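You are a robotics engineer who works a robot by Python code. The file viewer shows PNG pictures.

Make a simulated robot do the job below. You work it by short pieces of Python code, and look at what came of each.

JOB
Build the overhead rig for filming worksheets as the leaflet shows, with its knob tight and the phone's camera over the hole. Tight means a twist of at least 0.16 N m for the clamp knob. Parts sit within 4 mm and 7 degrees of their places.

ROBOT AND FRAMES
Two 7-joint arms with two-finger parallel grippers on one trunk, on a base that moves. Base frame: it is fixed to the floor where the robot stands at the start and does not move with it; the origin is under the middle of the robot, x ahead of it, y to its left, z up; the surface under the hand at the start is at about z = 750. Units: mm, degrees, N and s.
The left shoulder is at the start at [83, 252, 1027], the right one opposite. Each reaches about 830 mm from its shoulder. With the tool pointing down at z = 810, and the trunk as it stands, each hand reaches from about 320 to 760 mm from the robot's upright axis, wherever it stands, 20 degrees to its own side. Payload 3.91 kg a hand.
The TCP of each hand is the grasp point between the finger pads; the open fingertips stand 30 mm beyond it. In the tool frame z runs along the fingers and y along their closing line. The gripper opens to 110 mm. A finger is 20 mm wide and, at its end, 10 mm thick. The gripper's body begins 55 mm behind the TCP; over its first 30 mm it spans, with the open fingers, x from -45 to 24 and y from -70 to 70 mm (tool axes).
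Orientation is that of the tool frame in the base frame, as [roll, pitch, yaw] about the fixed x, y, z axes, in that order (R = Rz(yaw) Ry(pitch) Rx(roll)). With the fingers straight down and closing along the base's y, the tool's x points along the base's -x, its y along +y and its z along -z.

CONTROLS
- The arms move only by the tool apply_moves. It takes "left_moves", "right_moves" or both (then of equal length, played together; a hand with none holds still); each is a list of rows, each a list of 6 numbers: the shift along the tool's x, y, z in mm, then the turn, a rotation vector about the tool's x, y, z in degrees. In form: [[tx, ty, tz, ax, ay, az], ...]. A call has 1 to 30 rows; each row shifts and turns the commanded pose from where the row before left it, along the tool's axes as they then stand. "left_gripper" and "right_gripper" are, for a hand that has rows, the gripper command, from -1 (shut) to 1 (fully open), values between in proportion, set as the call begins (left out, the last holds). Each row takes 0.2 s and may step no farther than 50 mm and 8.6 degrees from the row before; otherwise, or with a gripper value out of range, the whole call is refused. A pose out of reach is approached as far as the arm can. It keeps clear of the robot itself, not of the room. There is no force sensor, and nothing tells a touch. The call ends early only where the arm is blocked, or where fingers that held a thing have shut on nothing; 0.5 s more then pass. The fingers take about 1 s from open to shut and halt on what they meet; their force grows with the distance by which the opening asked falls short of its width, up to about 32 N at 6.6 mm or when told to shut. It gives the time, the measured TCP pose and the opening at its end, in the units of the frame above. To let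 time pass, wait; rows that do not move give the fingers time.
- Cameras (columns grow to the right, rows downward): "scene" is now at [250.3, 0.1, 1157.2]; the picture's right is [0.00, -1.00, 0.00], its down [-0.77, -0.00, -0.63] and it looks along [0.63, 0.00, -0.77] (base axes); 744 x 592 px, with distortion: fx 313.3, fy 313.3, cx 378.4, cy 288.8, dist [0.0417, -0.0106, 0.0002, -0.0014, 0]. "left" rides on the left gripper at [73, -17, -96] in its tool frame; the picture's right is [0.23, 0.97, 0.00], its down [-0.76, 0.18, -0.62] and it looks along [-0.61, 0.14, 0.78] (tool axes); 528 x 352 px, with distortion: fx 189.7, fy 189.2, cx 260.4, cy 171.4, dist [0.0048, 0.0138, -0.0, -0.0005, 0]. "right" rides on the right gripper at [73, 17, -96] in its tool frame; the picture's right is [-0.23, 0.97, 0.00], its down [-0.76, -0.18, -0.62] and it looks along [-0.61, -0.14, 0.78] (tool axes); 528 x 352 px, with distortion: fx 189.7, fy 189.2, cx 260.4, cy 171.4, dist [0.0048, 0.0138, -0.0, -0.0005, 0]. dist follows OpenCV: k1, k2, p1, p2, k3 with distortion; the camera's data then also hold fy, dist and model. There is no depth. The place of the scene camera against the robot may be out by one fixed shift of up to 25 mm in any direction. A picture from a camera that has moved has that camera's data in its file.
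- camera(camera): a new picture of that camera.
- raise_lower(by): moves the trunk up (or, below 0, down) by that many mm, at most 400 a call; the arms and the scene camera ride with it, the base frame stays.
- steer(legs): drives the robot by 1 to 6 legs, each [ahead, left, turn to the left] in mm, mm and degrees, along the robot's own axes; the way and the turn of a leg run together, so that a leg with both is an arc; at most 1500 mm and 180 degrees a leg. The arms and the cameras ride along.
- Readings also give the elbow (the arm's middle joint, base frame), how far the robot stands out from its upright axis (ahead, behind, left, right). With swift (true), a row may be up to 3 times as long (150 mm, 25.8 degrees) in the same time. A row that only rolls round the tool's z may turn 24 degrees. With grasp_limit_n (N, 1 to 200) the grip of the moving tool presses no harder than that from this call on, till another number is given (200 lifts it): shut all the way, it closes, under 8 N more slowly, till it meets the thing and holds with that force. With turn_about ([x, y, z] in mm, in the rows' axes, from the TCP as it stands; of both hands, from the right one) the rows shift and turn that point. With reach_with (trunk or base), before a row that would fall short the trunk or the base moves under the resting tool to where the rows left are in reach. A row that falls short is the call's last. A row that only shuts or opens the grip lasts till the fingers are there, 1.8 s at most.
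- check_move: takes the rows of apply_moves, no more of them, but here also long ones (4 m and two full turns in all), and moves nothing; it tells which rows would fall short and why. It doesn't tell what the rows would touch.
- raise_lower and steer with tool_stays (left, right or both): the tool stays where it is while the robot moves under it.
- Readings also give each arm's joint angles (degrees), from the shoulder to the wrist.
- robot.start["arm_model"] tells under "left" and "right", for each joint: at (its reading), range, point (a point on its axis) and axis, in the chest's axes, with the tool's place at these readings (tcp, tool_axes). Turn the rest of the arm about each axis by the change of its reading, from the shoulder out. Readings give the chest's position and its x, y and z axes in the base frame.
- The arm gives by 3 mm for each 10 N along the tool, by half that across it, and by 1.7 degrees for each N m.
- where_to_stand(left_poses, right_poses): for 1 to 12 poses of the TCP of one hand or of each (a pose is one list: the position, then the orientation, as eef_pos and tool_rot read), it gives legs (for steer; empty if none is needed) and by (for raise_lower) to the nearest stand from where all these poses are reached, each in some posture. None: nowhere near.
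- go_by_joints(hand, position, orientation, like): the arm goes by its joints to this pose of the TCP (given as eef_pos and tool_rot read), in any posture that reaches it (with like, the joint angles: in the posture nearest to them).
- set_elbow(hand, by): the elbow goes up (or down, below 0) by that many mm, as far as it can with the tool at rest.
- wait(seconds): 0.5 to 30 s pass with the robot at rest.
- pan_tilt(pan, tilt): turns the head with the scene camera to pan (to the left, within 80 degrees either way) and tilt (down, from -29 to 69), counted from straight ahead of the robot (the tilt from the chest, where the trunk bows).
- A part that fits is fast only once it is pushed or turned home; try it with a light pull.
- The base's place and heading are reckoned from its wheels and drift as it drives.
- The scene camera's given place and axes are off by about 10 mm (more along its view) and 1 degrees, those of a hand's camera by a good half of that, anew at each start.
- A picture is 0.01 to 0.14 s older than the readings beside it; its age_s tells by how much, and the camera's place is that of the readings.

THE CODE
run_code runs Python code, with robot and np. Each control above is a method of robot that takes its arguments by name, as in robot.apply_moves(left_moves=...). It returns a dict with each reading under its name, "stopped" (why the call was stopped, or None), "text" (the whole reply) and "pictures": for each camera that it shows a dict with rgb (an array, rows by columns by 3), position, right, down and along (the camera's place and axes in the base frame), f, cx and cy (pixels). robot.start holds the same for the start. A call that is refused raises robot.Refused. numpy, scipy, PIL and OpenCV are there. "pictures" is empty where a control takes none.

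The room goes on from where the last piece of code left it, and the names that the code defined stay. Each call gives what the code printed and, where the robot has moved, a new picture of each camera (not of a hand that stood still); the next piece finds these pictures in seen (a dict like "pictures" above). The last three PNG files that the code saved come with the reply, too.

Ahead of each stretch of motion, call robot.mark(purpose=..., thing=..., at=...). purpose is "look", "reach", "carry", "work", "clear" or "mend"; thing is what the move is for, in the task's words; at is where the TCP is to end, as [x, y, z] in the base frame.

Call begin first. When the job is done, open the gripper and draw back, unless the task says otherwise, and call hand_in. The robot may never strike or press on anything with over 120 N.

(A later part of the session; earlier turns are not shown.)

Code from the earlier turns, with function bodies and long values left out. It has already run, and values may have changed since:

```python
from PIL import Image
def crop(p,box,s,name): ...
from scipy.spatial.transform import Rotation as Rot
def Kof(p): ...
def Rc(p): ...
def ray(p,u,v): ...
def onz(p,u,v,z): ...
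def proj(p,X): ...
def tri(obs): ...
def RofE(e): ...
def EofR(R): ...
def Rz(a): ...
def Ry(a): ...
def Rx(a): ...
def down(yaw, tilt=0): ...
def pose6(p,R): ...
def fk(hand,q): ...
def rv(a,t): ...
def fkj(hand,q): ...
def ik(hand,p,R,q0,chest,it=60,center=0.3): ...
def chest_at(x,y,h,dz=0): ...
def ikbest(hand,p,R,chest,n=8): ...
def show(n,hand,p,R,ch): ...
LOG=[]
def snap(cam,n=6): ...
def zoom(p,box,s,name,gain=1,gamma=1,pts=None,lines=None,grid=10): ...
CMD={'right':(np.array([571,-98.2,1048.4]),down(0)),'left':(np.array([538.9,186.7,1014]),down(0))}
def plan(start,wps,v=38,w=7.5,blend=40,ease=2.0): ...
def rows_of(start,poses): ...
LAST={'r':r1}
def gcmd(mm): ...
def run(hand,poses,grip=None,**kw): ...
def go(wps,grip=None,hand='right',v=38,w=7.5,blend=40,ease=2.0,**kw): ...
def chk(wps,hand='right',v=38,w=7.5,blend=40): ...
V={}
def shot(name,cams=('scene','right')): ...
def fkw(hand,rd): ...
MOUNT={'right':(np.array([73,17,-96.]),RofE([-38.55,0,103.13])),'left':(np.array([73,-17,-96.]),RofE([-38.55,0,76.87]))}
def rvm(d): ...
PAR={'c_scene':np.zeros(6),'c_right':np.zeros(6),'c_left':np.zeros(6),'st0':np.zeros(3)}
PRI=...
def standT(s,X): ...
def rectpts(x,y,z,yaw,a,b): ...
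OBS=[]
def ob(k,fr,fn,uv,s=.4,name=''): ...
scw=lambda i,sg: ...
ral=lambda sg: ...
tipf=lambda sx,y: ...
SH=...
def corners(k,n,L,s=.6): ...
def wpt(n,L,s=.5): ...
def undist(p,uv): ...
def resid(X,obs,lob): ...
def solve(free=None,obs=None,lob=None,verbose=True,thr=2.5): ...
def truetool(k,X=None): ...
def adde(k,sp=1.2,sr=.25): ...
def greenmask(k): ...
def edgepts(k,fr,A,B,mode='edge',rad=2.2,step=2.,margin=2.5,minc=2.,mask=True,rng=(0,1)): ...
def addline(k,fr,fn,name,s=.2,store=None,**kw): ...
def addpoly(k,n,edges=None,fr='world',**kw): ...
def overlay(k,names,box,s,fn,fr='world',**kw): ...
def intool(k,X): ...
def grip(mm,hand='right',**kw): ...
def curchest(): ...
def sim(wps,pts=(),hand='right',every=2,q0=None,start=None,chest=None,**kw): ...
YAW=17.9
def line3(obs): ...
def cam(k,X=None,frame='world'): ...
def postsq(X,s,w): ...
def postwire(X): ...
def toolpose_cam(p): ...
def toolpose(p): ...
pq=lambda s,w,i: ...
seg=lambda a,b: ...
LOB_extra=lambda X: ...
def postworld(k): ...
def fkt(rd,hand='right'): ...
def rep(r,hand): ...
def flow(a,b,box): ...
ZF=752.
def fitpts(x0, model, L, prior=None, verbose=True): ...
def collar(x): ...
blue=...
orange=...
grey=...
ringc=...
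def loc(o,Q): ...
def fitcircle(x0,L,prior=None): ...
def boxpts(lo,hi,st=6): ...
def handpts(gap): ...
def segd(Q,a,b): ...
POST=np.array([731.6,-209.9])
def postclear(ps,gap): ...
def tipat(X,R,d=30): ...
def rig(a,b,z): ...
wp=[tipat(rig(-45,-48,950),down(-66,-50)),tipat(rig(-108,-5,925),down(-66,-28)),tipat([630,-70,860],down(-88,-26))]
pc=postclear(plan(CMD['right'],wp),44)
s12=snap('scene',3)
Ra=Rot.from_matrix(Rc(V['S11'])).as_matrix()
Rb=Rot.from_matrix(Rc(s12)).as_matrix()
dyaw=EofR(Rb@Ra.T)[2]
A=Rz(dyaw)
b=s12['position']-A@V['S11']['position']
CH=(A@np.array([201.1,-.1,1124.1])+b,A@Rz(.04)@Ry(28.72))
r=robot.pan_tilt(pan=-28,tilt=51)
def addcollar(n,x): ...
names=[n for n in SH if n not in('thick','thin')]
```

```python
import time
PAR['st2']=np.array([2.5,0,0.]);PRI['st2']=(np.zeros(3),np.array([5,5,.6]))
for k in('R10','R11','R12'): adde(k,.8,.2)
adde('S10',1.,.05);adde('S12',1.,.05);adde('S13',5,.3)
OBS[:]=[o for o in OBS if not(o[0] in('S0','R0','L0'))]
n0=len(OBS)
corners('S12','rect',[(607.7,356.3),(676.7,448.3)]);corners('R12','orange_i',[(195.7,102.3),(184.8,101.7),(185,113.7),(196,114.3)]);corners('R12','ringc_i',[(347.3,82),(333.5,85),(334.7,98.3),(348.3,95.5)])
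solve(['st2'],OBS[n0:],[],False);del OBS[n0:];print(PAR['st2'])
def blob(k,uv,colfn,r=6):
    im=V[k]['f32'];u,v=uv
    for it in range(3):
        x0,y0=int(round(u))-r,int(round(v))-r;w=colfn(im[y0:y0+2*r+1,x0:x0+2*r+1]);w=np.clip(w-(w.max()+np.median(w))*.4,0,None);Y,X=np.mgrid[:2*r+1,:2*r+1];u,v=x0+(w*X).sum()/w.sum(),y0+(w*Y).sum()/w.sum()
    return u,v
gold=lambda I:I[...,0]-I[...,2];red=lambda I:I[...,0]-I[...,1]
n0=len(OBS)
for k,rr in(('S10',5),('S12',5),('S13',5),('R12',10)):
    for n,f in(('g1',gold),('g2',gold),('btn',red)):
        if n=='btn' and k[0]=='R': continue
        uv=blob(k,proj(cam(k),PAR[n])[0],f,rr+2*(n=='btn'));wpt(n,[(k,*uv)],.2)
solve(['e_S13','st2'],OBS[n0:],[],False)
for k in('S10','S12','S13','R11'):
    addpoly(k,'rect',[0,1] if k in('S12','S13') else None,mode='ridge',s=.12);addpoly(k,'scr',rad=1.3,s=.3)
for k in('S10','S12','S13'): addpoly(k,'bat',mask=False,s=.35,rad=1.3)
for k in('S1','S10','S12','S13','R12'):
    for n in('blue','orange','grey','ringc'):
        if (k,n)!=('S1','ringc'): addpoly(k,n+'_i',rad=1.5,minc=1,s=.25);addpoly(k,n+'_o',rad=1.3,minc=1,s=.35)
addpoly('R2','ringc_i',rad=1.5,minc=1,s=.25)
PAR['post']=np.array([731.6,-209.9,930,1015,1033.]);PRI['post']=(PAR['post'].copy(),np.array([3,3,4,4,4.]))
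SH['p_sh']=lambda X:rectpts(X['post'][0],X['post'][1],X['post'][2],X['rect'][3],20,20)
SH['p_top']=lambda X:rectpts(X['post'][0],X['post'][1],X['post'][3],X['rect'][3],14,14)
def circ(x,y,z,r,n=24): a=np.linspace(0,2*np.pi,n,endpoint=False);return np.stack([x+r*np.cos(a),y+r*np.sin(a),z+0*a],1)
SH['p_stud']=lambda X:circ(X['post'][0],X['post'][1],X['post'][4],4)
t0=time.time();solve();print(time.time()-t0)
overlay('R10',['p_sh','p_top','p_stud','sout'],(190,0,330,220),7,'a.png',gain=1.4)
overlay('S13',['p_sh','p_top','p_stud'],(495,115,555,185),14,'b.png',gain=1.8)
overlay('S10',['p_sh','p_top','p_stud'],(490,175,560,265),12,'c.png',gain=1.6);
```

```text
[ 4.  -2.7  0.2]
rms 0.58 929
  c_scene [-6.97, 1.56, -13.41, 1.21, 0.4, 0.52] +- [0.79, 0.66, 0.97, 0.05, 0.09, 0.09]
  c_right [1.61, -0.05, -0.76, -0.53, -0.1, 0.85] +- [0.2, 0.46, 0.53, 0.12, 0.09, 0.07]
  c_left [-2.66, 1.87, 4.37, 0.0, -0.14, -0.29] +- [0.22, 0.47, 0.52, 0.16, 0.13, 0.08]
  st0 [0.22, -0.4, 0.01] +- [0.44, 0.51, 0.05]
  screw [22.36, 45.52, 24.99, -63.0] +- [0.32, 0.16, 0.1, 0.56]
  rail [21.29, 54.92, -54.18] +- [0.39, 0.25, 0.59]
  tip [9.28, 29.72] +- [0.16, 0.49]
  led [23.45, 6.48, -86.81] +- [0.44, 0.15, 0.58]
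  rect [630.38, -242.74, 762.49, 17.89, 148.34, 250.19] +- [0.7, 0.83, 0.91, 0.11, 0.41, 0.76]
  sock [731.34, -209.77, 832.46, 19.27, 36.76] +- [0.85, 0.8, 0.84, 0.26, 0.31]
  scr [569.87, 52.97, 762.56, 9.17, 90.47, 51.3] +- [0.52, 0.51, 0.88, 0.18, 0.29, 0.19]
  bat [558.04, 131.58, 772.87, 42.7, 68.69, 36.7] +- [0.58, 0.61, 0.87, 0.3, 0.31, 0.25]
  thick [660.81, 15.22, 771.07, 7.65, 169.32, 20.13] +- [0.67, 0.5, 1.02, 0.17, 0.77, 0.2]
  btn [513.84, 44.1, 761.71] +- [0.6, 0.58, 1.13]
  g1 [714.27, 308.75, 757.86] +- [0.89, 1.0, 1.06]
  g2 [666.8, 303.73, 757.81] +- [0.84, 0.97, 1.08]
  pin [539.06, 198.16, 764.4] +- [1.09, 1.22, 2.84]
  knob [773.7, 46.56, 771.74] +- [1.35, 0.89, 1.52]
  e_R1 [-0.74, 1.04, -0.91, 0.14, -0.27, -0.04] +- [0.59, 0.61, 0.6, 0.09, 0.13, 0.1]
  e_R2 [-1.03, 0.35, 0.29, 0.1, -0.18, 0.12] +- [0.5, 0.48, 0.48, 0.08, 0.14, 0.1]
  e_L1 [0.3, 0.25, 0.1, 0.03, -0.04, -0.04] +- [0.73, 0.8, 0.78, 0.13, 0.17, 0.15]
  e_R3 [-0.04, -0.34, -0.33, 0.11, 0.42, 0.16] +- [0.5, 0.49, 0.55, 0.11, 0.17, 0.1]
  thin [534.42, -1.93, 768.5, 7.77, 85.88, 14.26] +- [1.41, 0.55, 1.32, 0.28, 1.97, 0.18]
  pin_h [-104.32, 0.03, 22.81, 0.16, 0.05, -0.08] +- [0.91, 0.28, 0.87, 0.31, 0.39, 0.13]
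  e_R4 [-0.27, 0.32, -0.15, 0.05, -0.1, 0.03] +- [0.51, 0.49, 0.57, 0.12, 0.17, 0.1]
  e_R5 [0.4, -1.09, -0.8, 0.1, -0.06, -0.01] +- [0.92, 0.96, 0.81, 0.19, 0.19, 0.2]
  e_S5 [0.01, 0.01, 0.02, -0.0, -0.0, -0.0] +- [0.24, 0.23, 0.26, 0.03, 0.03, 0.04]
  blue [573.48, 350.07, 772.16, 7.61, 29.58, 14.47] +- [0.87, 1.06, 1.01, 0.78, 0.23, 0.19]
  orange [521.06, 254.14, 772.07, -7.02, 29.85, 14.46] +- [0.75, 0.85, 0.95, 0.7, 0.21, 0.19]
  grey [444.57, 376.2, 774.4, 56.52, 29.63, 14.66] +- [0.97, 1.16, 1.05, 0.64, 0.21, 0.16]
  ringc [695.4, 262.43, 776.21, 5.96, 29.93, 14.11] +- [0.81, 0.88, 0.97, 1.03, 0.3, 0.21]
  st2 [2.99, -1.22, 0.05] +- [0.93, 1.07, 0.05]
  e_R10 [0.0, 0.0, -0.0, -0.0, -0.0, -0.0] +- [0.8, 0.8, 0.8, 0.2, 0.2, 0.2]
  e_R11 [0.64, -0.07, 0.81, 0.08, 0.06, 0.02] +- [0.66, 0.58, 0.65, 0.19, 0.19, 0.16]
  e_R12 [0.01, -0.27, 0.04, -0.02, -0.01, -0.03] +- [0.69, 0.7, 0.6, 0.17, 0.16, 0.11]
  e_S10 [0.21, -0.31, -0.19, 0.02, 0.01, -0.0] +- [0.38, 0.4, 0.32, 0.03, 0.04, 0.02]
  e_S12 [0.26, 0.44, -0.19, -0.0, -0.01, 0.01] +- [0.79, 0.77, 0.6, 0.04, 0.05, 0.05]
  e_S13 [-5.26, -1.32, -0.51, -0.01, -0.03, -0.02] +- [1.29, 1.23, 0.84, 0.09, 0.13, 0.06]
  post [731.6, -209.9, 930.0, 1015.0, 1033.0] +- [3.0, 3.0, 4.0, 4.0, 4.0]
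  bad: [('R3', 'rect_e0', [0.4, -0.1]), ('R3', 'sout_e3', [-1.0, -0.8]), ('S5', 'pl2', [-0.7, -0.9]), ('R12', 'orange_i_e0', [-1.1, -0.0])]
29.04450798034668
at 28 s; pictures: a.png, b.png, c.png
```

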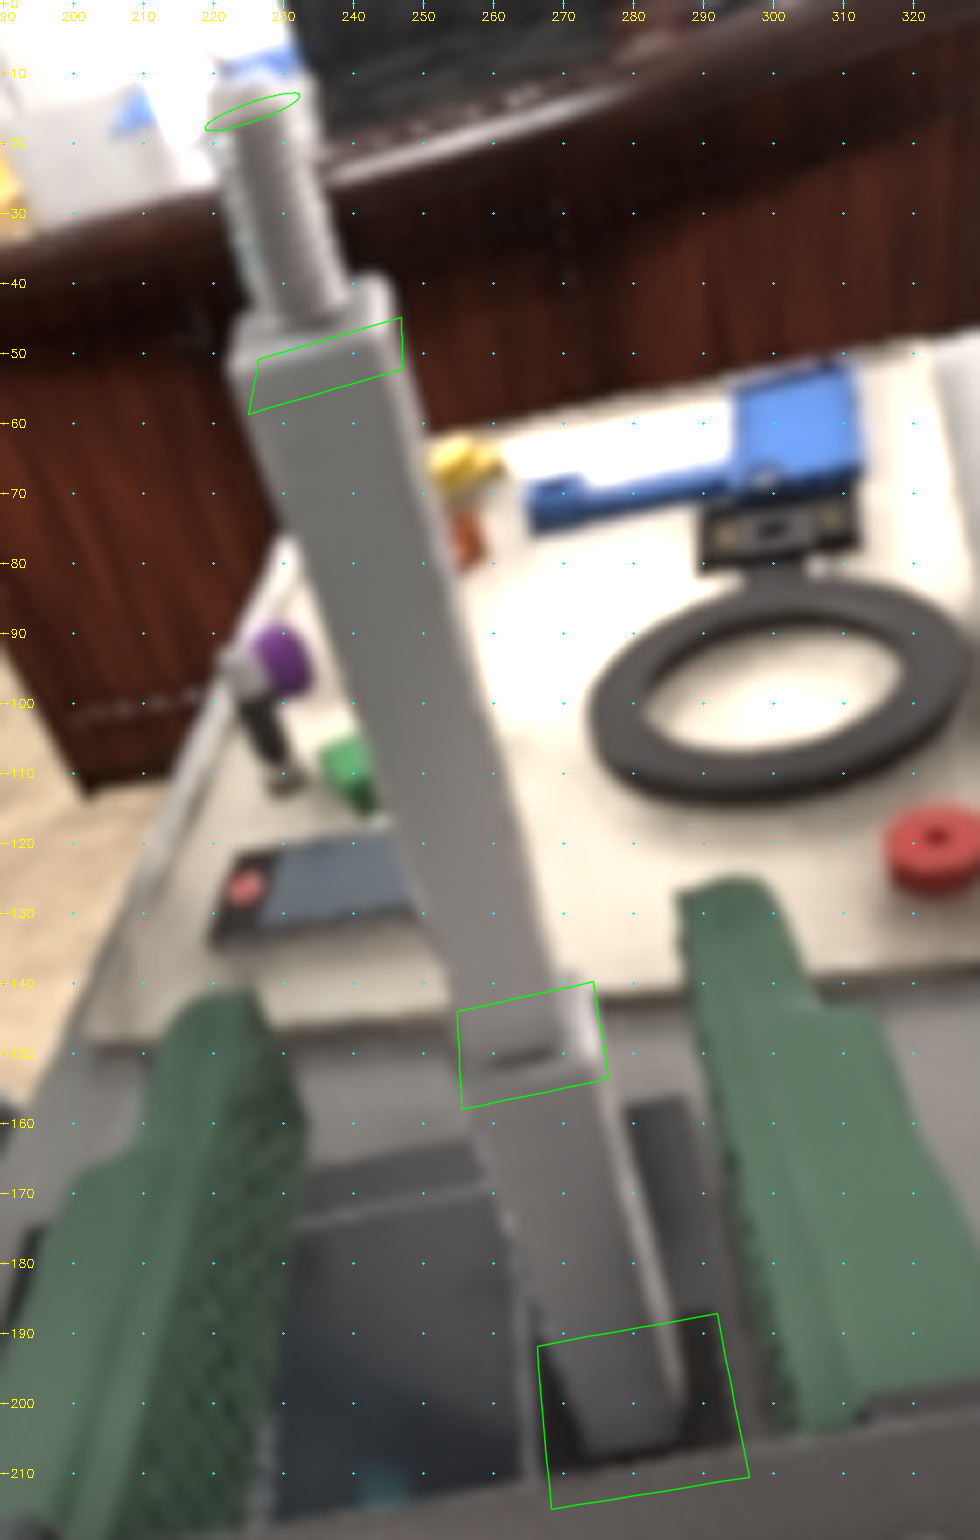

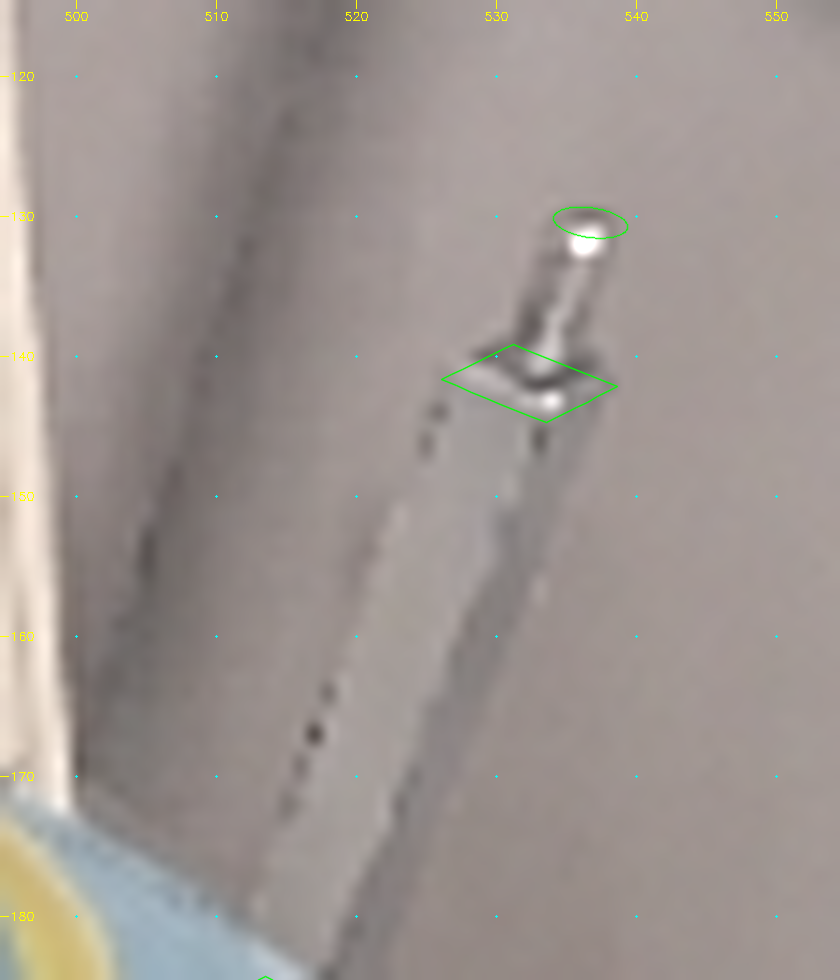

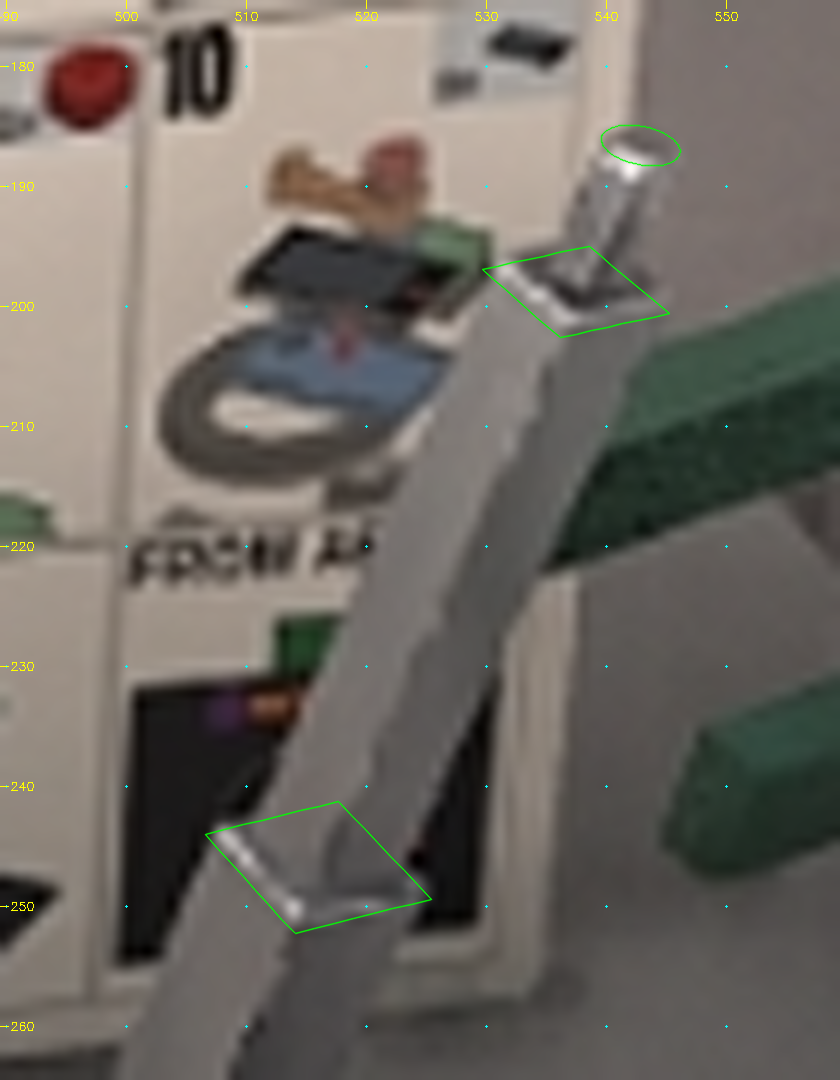

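```python
pm=lambda x:np.array([[x[0],x[1],x[2]],[x[0],x[1],x[3]],[x[0],x[1],x[4]]])
PAR['post']=fitpts(PAR['post'],pm,[('S13',2,536.7,130.7),('S10',2,542,187),('R10',2,226.5,13),('S13',1,532.6,141),('S10',1,537.3,198.3),('R10',1,233.7,45.5),('R10',0,264.5,146.5),('S10',0,515.7,246.3)])
POST=PAR['post'][:2].copy()
A2,b2=standT(2,PAR)
for h in CMD: CMD[h]=(A2@CMD[h][0]+b2,A2@CMD[h][1])
CH=(A2@CH[0]+b2,A2@CH[1]);curchest=lambda:CH
def meas(r,hand='right'): return A2@np.array(r[hand+'_eef_pos'])+b2,A2@RofE(r[hand+'_tool_rot'])
def rdiff(A,B): return np.round(np.degrees(Rot.from_matrix(A@B.T).as_rotvec()),2).tolist()
def rep(r,hand):
    p,R=CMD[hand];m=meas(r,hand);f=fkt(r,hand)
    print('t',r['time'],'stop',r['stopped'],'| cmd',p,'meas-cmd',m[0]-p,'fk-cmd',f[0]-p,'rot',rdiff(m[1],R),'gap',r[hand+'_finger_gap'],'\n   q',r[hand+'_joint angles'],'elbow',r[hand+'_elbow'],'chest',r['chest position'])
def run(hand,poses,grip=None,**kw):
    rows=rows_of(CMD[hand],poses)
    for i in range(0,len(rows),30):
        a={hand+'_moves':rows[i:i+30]}
        if grip is not None and i==0: a[hand+'_gripper']=gcmd(grip)
        r=robot.apply_moves(**a,**kw);LAST['r']=r
        if r['stopped']:
            print('STOPPED',r['text']);CMD[hand]=meas(r,hand);LOG.append((hand,None,r));raise RuntimeError('stopped')
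        CMD[hand]=poses[min(i+30,len(rows))-1]
    LOG.append((hand,CMD[hand],{k:v for k,v in r.items() if k!='pictures'}));rep(r,hand);return r
STAND=3 # views from here on: poses are converted to the model's frame when taken
def shot(name,cams=('scene','right')):
    for c in cams:
        p=snap(c,8 if c!='scene' else 3);p['cam']=c;p['cmd']=dict(CMD);rd=p['rd']={k:v for k,v in LAST['r'].items() if k!='pictures'};p['stand']=3
        p['position']=A2@p['position']+b2
        for a in('right','down','along'): p[a]=A2@p[a]
        if c=='scene': p['e']='e_S13'
        else:
            a=toolpose_cam(p);m=meas(rd,c);f=fkt(rd,c)
            p['tp']=(.15*a[0]+.15*m[0]+.5*f[0]+.2*CMD[c][0],Rot.from_matrix([a[1],m[1],f[1]]).mean().as_matrix())
        V[c[0].upper()+name]=p
def mark(purpose,thing,at): robot.mark(purpose=purpose,thing=thing,at=[round(float(x),1) for x in A2.T@(np.array(at)-b2)])
rc=PAR['ringc'];Rg=down(6.04-90,-26)
wp=[tipat([rc[0],rc[1],805],Rg),tipat([rc[0],rc[1],760],Rg)+(16,)]
mark('reach','ring light',wp[-1][0])
go(wp,blend=25)
shot('14')
overlay('R14',['ringc_o','ringc_i'],(140,10,400,230),6,'a.png',gain=1.6,gamma=.8);
```

```text
[730.6, -208.2, 931.4, 1017.8, 1033.7] rms 0.59 max 1.8
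t 29.4 stop None | cmd [696.8 249.3 787. ] meas-cmd [-0.3 -0.8  1.4] fk-cmd [-0.4 -0.9  0.8] rot [-0.4, -0.04, 0.01] gap 44.1 
   q [89.6, 22.8, -71.0, 78.5, -101.3, 70.7, -39.8] elbow [520.6, -82.2, 970.9] chest [175.4, 228.4, 1124.6]
at 29 s; pictures: scene, right, a.png
```

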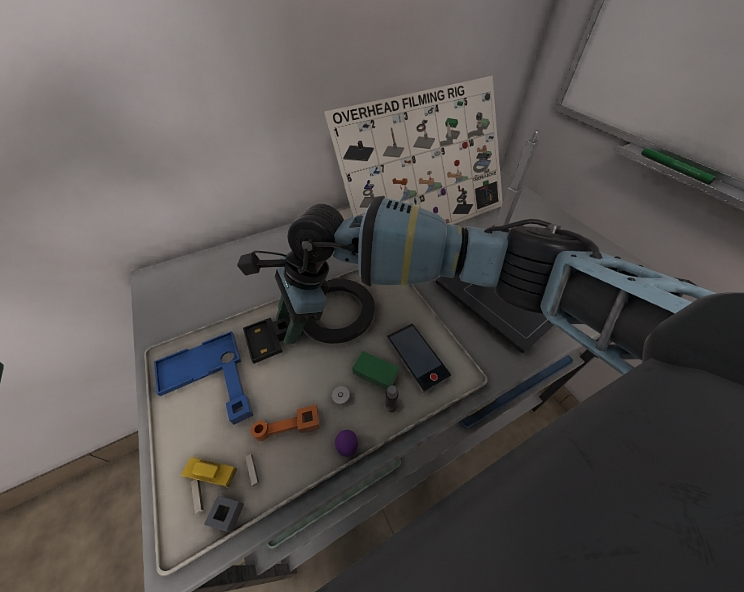

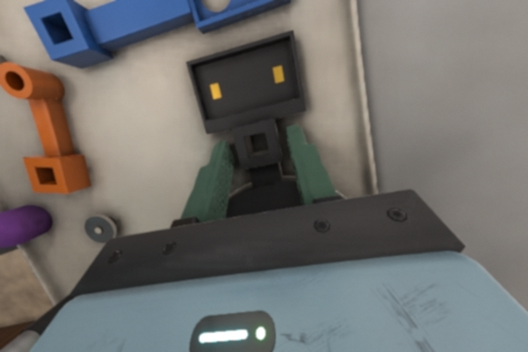

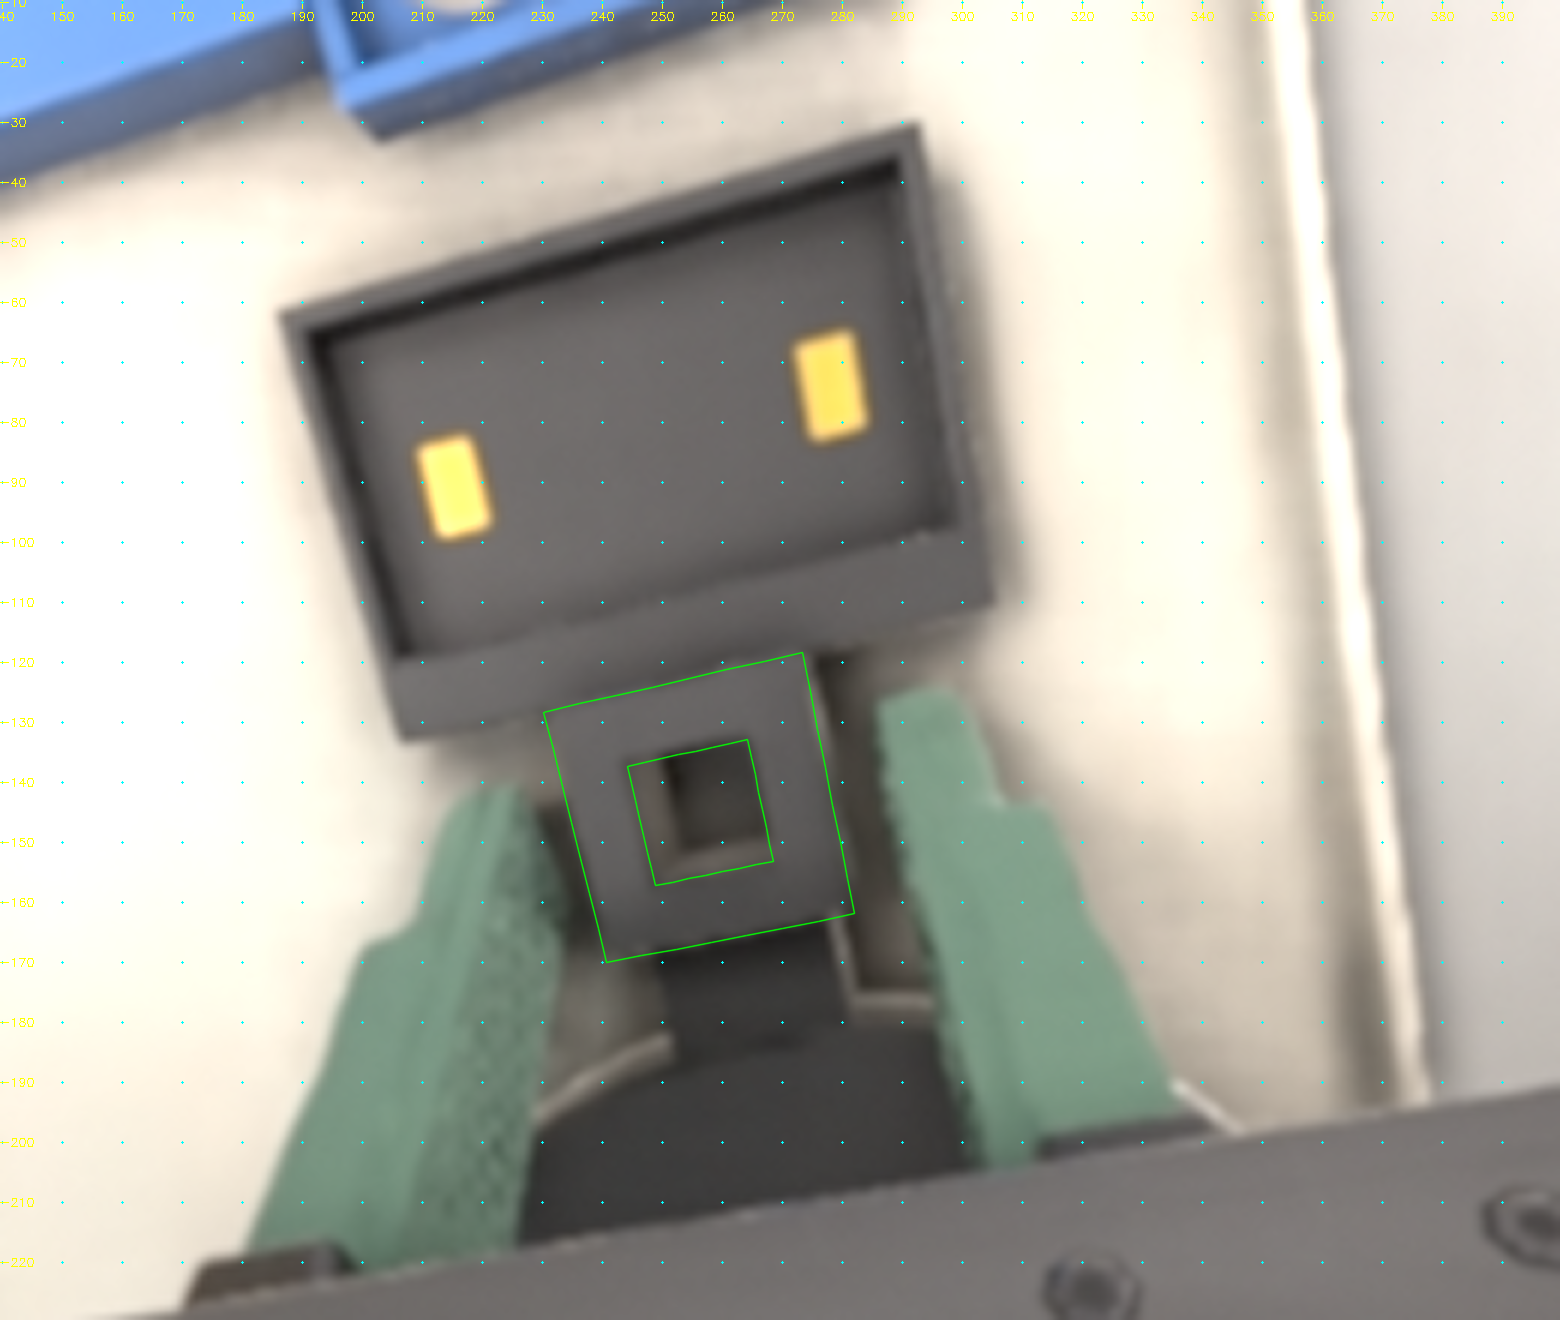

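```python
def place(o,Q): return np.array(Q,float)@Rz(o[3]).T+[o[0],o[1],o[2]]
# ring-light frame: origin = collar bottom centre, x towards the battery
def btray(x):
    z,a0,a1,b,ai0,ai1,bi,yaw,ox,oy=x
    return place([ox,oy,ZF,yaw],[[a1,b,z],[a0,b,z],[a0,-b,z],[a1,-b,z],[ai1,bi,z],[ai0,bi,z],[ai0,-bi,z],[ai1,-bi,z]])
bt=fitpts([10,15,68,38,25,65,35,96,rc[0],rc[1]],btray,[('R14',0,185.7,61.7),('R14',1,206,133.7),('R14',2,305.7,110),('R14',3,293,29.7),('R14',4,190.7,65),('R14',5,205.7,119.7),('R14',6,299,96.7),('R14',7,289.7,35.3),('R12',0,297,35.7),('R12',3,371.7,18),('R12',2,371.7,71.7),('R12',4,300.3,38),('R12',7,368.7,21.7),('S5',0,162.7,334.3),('S5',3,177.7,295.8)],prior=[9,9,9,9,9,9,9,9,.3,.3])
grip(0)
shot('15')
def rigR(extra=0): return Rz(YAW+extra)
Rr=down(YAW-180,-26)
p,R=CMD['right'];tipoff=760.6-ZF
wp=[(p+[0,0,60],R),tipat([700,60,985],down(-122,-26)),tipat(rig(0,45,1068+tipoff),down(-158,-26)),tipat(rig(0,0,1062+tipoff),Rr),tipat(rig(0,0,1041+tipoff),Rr)+(14,)]
ringT=R.T@(np.array([706.4,158,760])-p)
sim(wp,[ringT,np.array([0,0,30.])]);chk(wp)
```

```text
[10.2, 15.6, 66.6, 38.1, 25.6, 63.8, 35.3, 96.0, 695.5, 262.4] rms 0.31 max 1.1
t 30.2 stop None | cmd [696.8 249.3 787. ] meas-cmd [-0.3 -0.6  1.7] fk-cmd [-0.4 -1.   1.2] rot [-0.21, 0.07, -0.25] gap 29.5 
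   q [89.6, 22.9, -71.0, 78.7, -101.4, 70.6, -39.4] elbow [522.3, -82.3, 967.7] chest [175.4, 228.4, 1124.6]
0 e0 [  91.   23.  -72.   79. -100.   70.  -39.] el [527. -85. 975.] wr [706. 167. 967.] [706. 158. 769.] [695. 262. 769.]
2 e0 [ 97.  27. -72.  86. -96.  73. -32.] el [ 535. -107. 1007.] wr [ 701.  152. 1026.] [702. 144. 829.] [696. 248. 829.]
4 e0 [101.  38. -72.  96. -95.  74. -20.] el [ 523. -161. 1036.] wr [ 686.   98. 1074.] [684.  90. 876.] [697. 194. 876.]
6 e0 [105.  47. -71. 103. -93.  75. -10.] el [ 503. -208. 1064.] wr [ 669.   46. 1120.] [667.  38. 922.] [698. 138. 922.]
8 e0 [110.  55. -69. 108. -90.  78.  -3.] el [ 477. -245. 1091.] wr [ 654.   -4. 1165.] [650. -11. 967.] [700.  81. 967.]
10 e0 [113.  63. -68. 109. -88.  81.   3.] el [ 445. -277. 1109.] wr [ 643.  -58. 1200.] [ 638.  -65. 1003.] [ 704.   17. 1003.]
12 e0 [117.  70. -68. 107. -87.  84.   6.] el [ 414. -300. 1121.] wr [ 635. -113. 1228.] [ 629. -119. 1030.] [ 709.  -51. 1030.]
14 e0 [120.  74. -67. 102. -88.  88.   8.] el [ 390. -314. 1129.] wr [ 630. -167. 1256.] [ 622. -171. 1058.] [ 714. -120. 1058.]
16 e0 [122.  77. -66.  95. -90.  91.   7.] el [ 377. -321. 1132.] wr [ 634. -222. 1271.] [ 626. -225. 1073.] [ 725. -190. 1073.]
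18 e0 [119.  78. -67.  94. -91.  88.   5.] el [ 370. -324. 1127.] wr [ 639. -238. 1251.] [ 631. -240. 1053.] [ 731. -208. 1053.]
19 e0 [119.  78. -67.  94. -91.  87.   6.] el [ 369. -325. 1126.] wr [ 639. -238. 1247.] [ 631. -240. 1050.] [ 731. -208. 1050.]
20 rows: every row is in reach
at 30 s; pictures: scene, right
```

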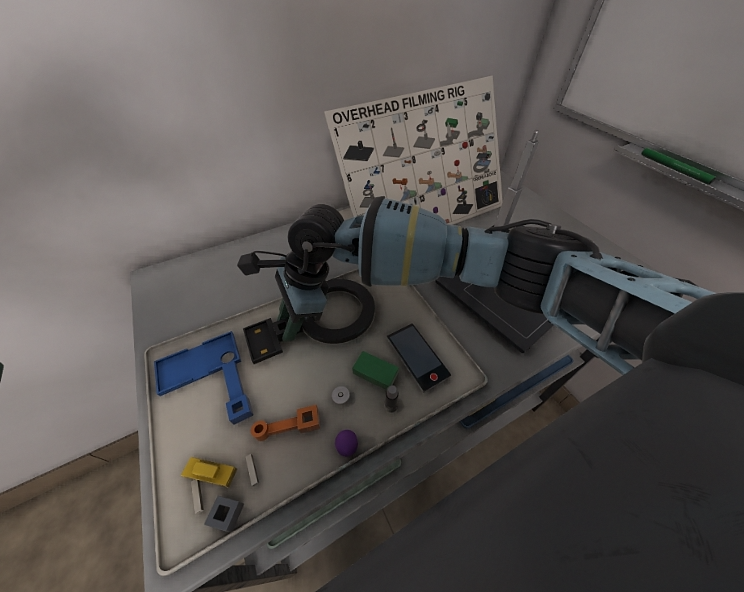

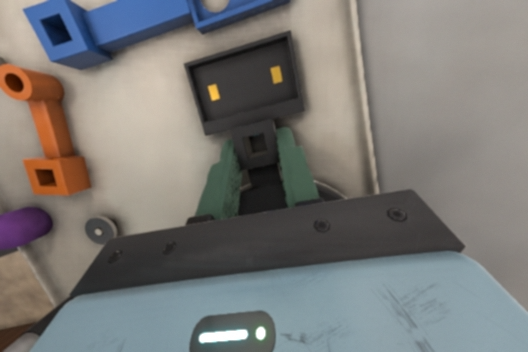

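```python
mark('carry','ring light',tipat(rig(0,0,931.4+tipoff),Rr)[0])
go(wp)
shot('16')
print(flow('R15','R16',(205,80,225,103)),flow('R15','R16',(266,62,288,86)))
overlay('R16',['p_stud','p_top','rect'],(140,10,400,230),6,'a.png',gain=1.6,gamma=.8);
```

```text
t 34.7 stop None | cmd [ 718.1 -212.2 1076.6] meas-cmd [-1.2 -1.   1.2] fk-cmd [-1.4 -0.7  1.5] rot [-0.26, -0.08, -0.28] gap 29.2 
   q [104.1, 76.5, -48.6, 94.2, -94.7, 91.5, 5.6] elbow [373.9, -322.9, 1107.3] chest [175.5, 228.3, 1124.6]
(0.17, -0.17, 0.99) (0.0, -0.17, 1.0)
at 35 s; pictures: scene, right, a.png
```

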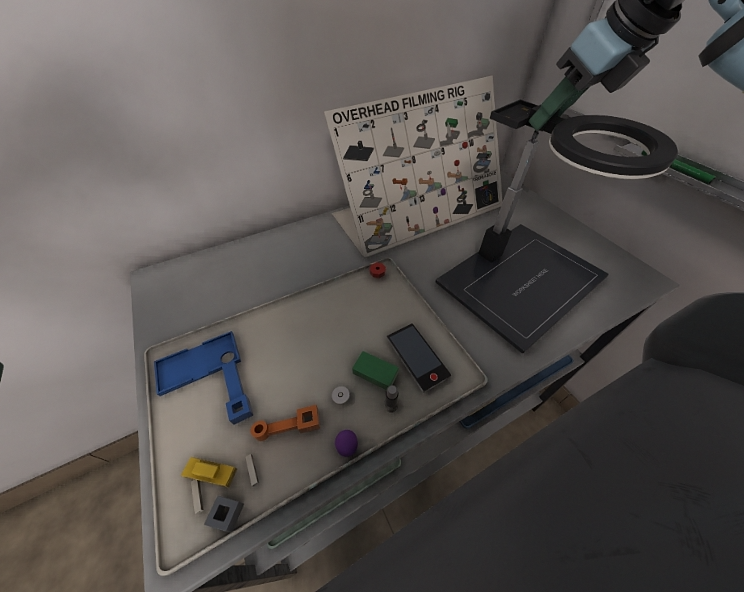

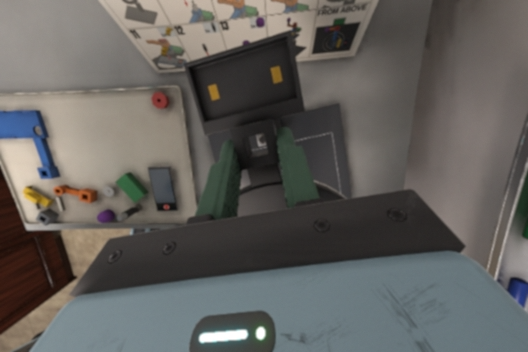

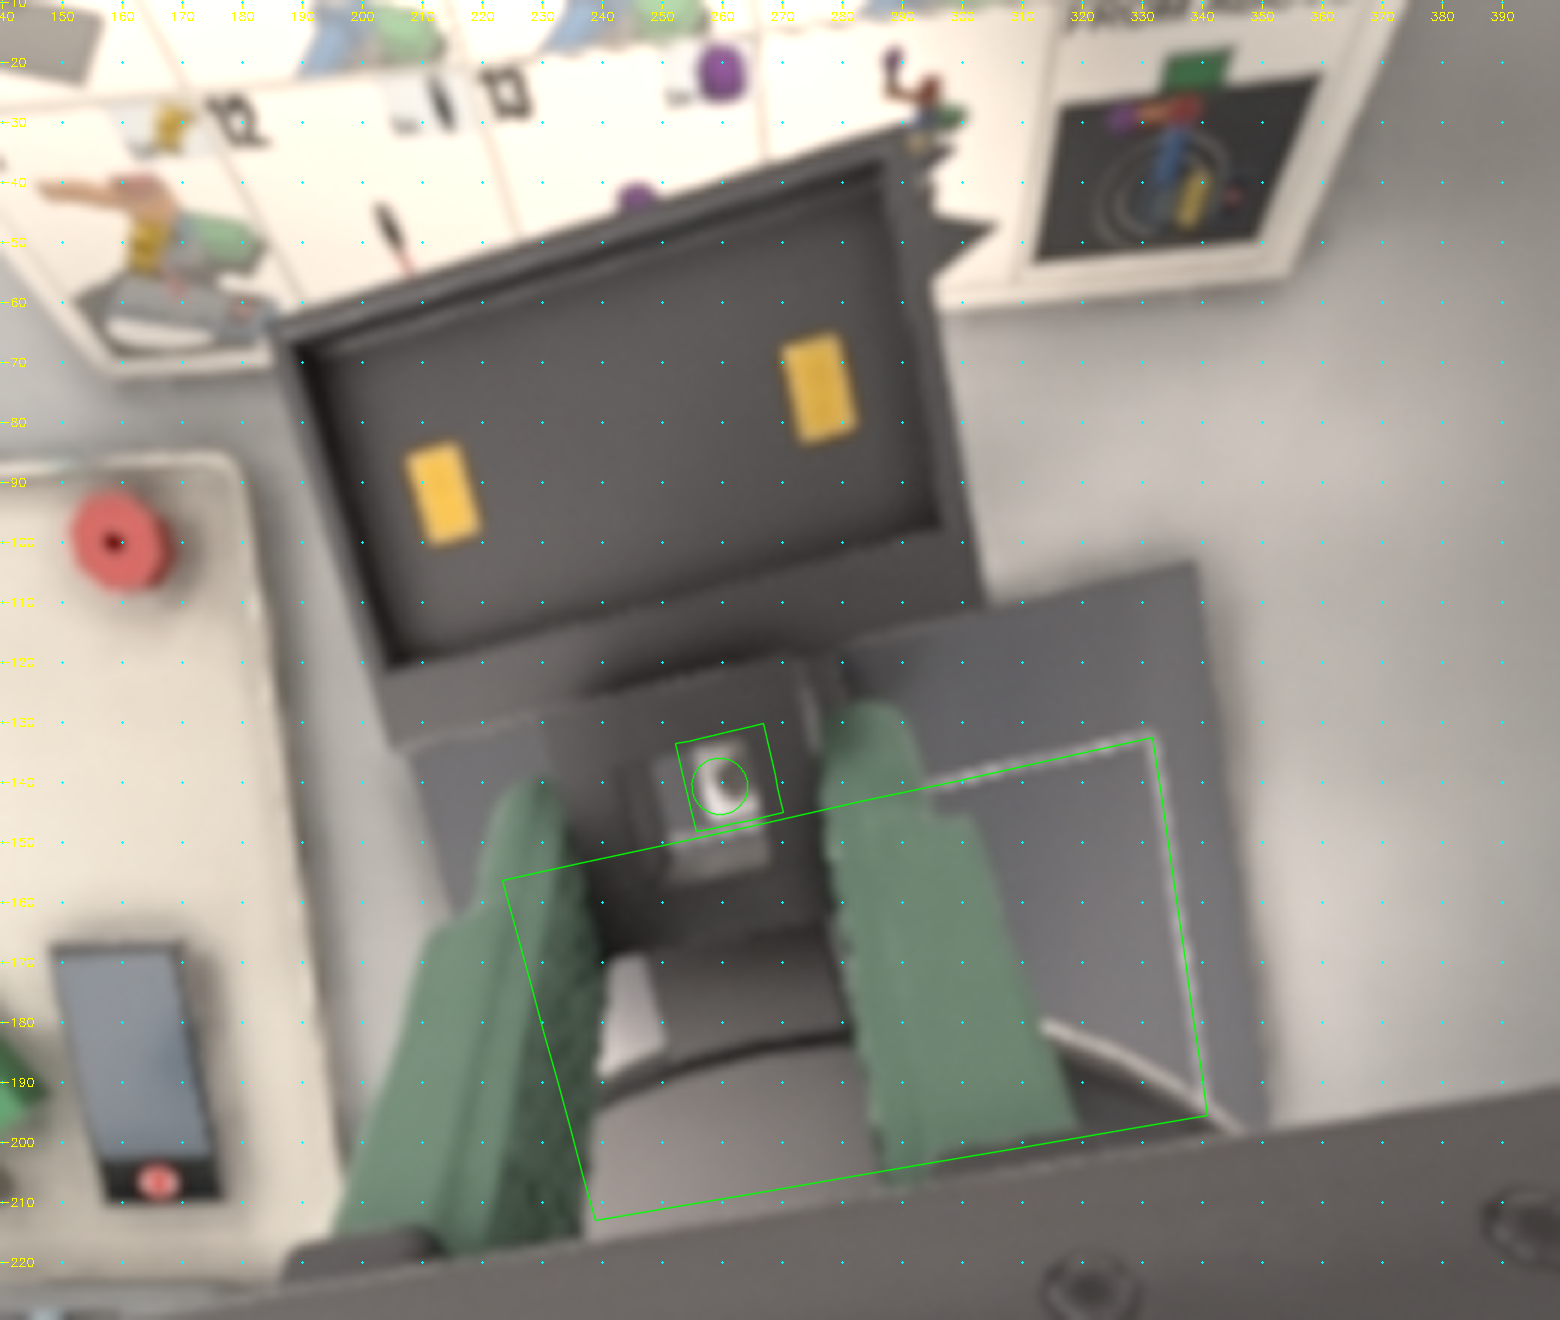

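```python
RING={'o':rectpts(41.1,0,10.2,0,51,76.2),'i':rectpts(44.7,0,10.2,0,38.2,70.6),'ht':rectpts(0,0,24,0,14.6,14.6),'hb':rectpts(0,0,0,0,14.6,14.6),'co':rectpts(0,0,24,0,30,30),'g':np.array([[44.0,23.9,5.8],[44.0,-23.9,5.8]])}
print((np.array([PAR['g1'],PAR['g2']])-[bt[8],bt[9],ZF])@Rz(96))
HELD={}
def sethold(k,o,Ro,sp=(1.5,1.5,1.5),sr=(1,1.5,1)):
    p,R=truetool(k);HELD['R0']=R.T@Ro;PAR['h']=np.r_[R.T@(np.array(o)-p),0,0,0];PRI['h']=(PAR['h'].copy(),np.array(list(sp)+list(sr),float))
def hp(X,Q): return X['h'][:3]+np.array(Q)@(HELD['R0']@rvm(X['h'][3:])).T
def heldworld(k):
    p,R=truetool(k);return p+R@PAR['h'][:3],R@HELD['R0']@rvm(PAR['h'][3:])
def addheld(k,Q,L,edges=None,**kw):
    for i in (range(len(Q)) if edges is None else edges): addline(k,'right',(lambda X,i=i,Q=Q:hp(X,Q[[i,(i+1)%len(Q)]])),'h%d'%i,store=L,**kw)
adde('R14',.7,.2);L=[];O=[]
for n in('blue','orange'): addpoly('R14',n+'_i',store=L);addpoly('R14',n+'_o',store=L)
for n in('g1','g2'): O.append(('R14','world',(lambda X,n=n:X[n]),np.array(blob('R14',proj(cam('R14'),PAR[n])[0],gold,14)),.3,n))
solve(['e_R14'],O,L)
sethold('R14',[bt[8],bt[9],ZF],Rz(96),(.7,1.5,.5))
def fitring(k):
    O=[(k,'right',(lambda X,i=i:hp(X,RING['g'][i])),np.array(blob(k,proj(cam(k,PAR,'right'),hp(PAR,RING['g'][i]))[0],gold,14)),.2,'g') for i in(0,1)]
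    solve(['h'],O,[],False);L=[]
    addheld(k,RING['o'],L,s=.4);addheld(k,RING['ht'],L,s=.3,minc=1,rad=1.5);addheld(k,RING['i'],L,s=.4,rad=1.5)
    solve(['h'],O,L)
fitring('R16')
adde('R16',.7,.2);L=[];addpoly('R16','rect',[2],mode='ridge',s=.15,store=L);addpoly('R16','rect',[3],mode='ridge',s=.15,store=L,rng=(0,.3));addpoly('R16','scr',rad=1.3,s=.3,store=L)
O=[('R16','world',lambda X:X['btn'],np.array(blob('R16',(166,206.6),red,6)),.3,'btn'),('R16','world',lambda X:X['knob'],np.array([158.6,99.8]),.4,'knob')]
solve(['e_R16'],O,L)
def off(k):
    o,Ro=heldworld(k);d=Rz(-YAW)@(o-np.r_[POST,0]);print('held origin in rig',np.round(d,2).tolist(),'rot',np.round(EofR(Rz(-YAW)@Ro),2).tolist());return d
off('R16')
def w2t(k,Q): p,R=truetool(k);return (np.array(Q)-p)@R
a=overlay('R16',[hp(PAR,RING[n]) for n in('ht','hb','co')]+[w2t('R16',SH[n](PAR)) for n in('p_stud',)],(228,115,288,175),14,None,fr='right',gain=1.8,gamma=.8)
b=zoom(V['R16'],(228,115,288,175),14,None,gain=1.8,gamma=.8);Image.fromarray(np.hstack([a,b])).save('a.png')
```

```text
[[ 44.1 -23.5   5.9]
 [ 44.1  24.2   5.8]]
rms 0.82 42
  e_R14 [0.26, -0.43, -0.17, 0.13, 0.28, 0.11] +- [0.15, 0.19, 0.43, 0.08, 0.14, 0.06]
  bad: []
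rms 0.86 32
  h [-2.94, -0.39, 38.04, 0.76, -0.72, 0.85] +- [0.13, 0.15, 0.41, 0.42, 0.41, 0.18]
  bad: []
rms 0.85 22
  e_R16 [-0.36, -0.01, -0.44, -0.07, 0.04, 0.03] +- [0.61, 0.61, 0.52, 0.09, 0.11, 0.07]
  bad: []
held origin in rig [-0.87, -0.02, 1041.53] rot [0.12, -0.88, 0.39]
at 35 s; pictures: a.png
```

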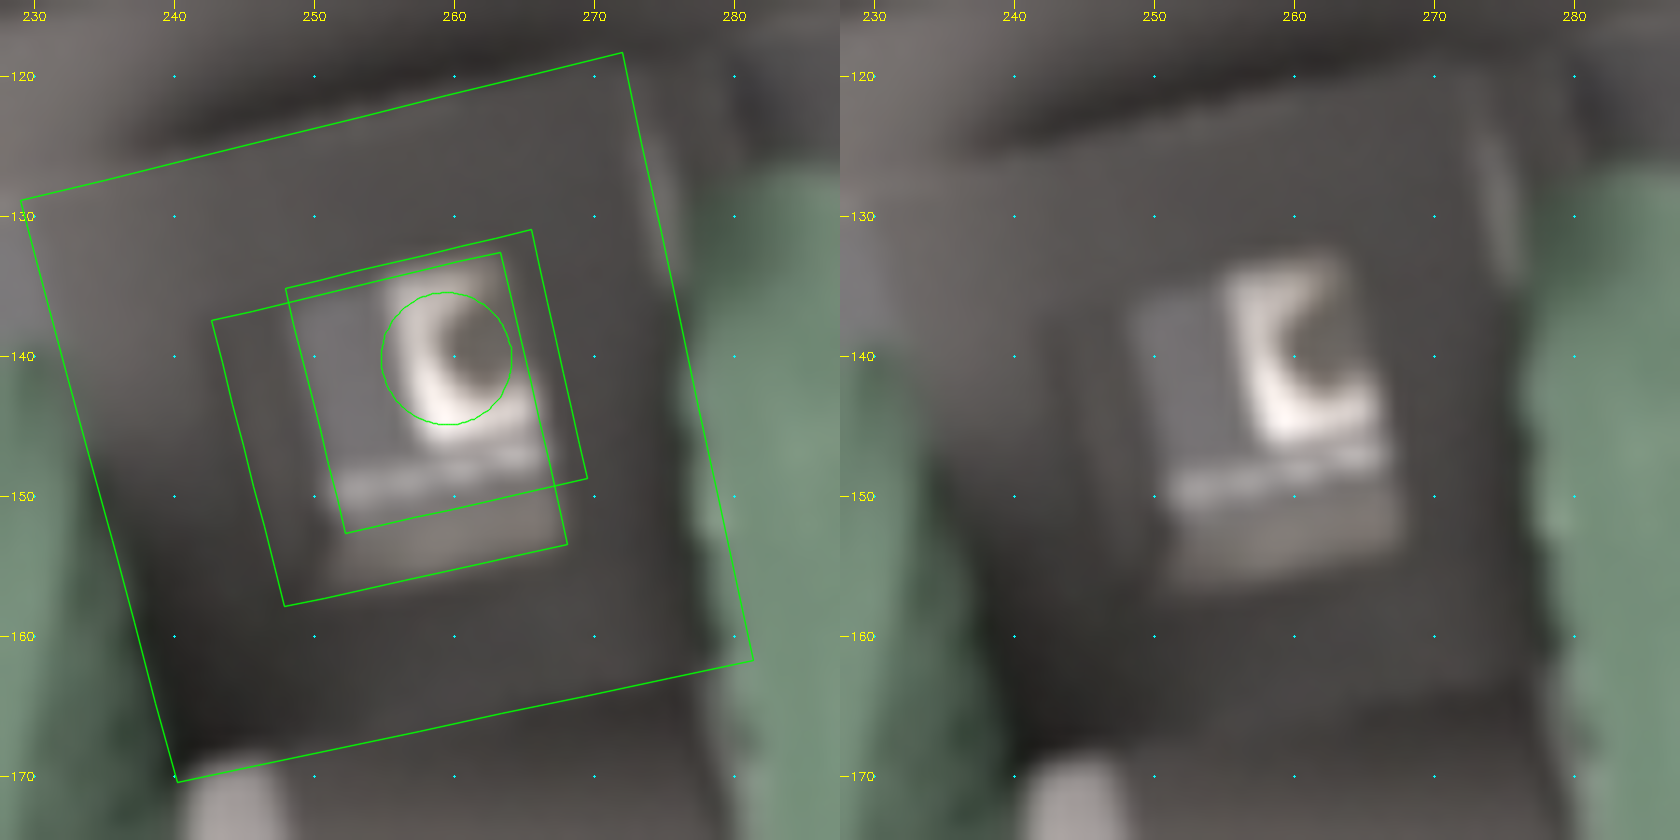

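```python
c=cam('R16');s=onz(c,262.4,139.3,1033.7);k=onz(c,257.3,146.8,1017.8);print(Rz(-YAW)@(s-np.r_[POST,0]),Rz(-YAW)@(k-np.r_[POST,0]))
POST=(np.r_[POST,0]+Rz(YAW)@[.3,-2.0,0])[:2];PAR['post'][:2]=POST;print(POST)
def aim(k,o,Ro,gain=1.):
    # command that puts the held part's origin at o with axes Ro, from the fit in view k
    o0,R0_=heldworld(k);p,R=V[k]['cmd']['right'];D=Rot.from_rotvec(Rot.from_matrix(Ro@R0_.T).as_rotvec()*gain).as_matrix()
    return np.array(o)+D@(p-o0),D@R
t=aim('R16',rig(0,0,1020.5),rigR(),.8)
go([(t[0]+[0,0,14],t[1]),t],v=8,blend=4)
shot('17')
def holeview(k,M,box=(228,115,288,175),fn='a.png',gain=1.8,extra=()):
    a=overlay(k,[hp(PAR,M[n]) for n in('ht','hb','co')]+[w2t(k,SH[n](PAR)) for n in('p_stud',)]+list(extra),box,14,None,fr='right',gain=gain,gamma=.8)
    b=zoom(V[k],box,14,None,gain=gain,gamma=.8);Image.fromarray(np.hstack([a,b])).save(fn)
V['R17']['e']='e_R16';off('R17');holeview('R17',RING)
```

```text
[   0.1   -2.7 1033.7] [  -6.5    5.1 1017.8]
[ 731.5 -210. ]
t 36.1 stop None | cmd [ 720.2 -213.5 1055.7] meas-cmd [-0.5 -0.8  0.8] fk-cmd [-1.2 -0.7  2.2] rot [-0.16, -0.06, 0.03] gap 29.2 
   q [101.6, 77.1, -49.3, 94.5, -94.9, 89.0, 5.4] elbow [370.6, -322.4, 1105.2] chest [175.5, 228.3, 1124.6]
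held origin in rig [0.25, 0.39, 1020.91] rot [0.18, -0.18, 0.32]
at 36 s; pictures: scene, right, a.png
```

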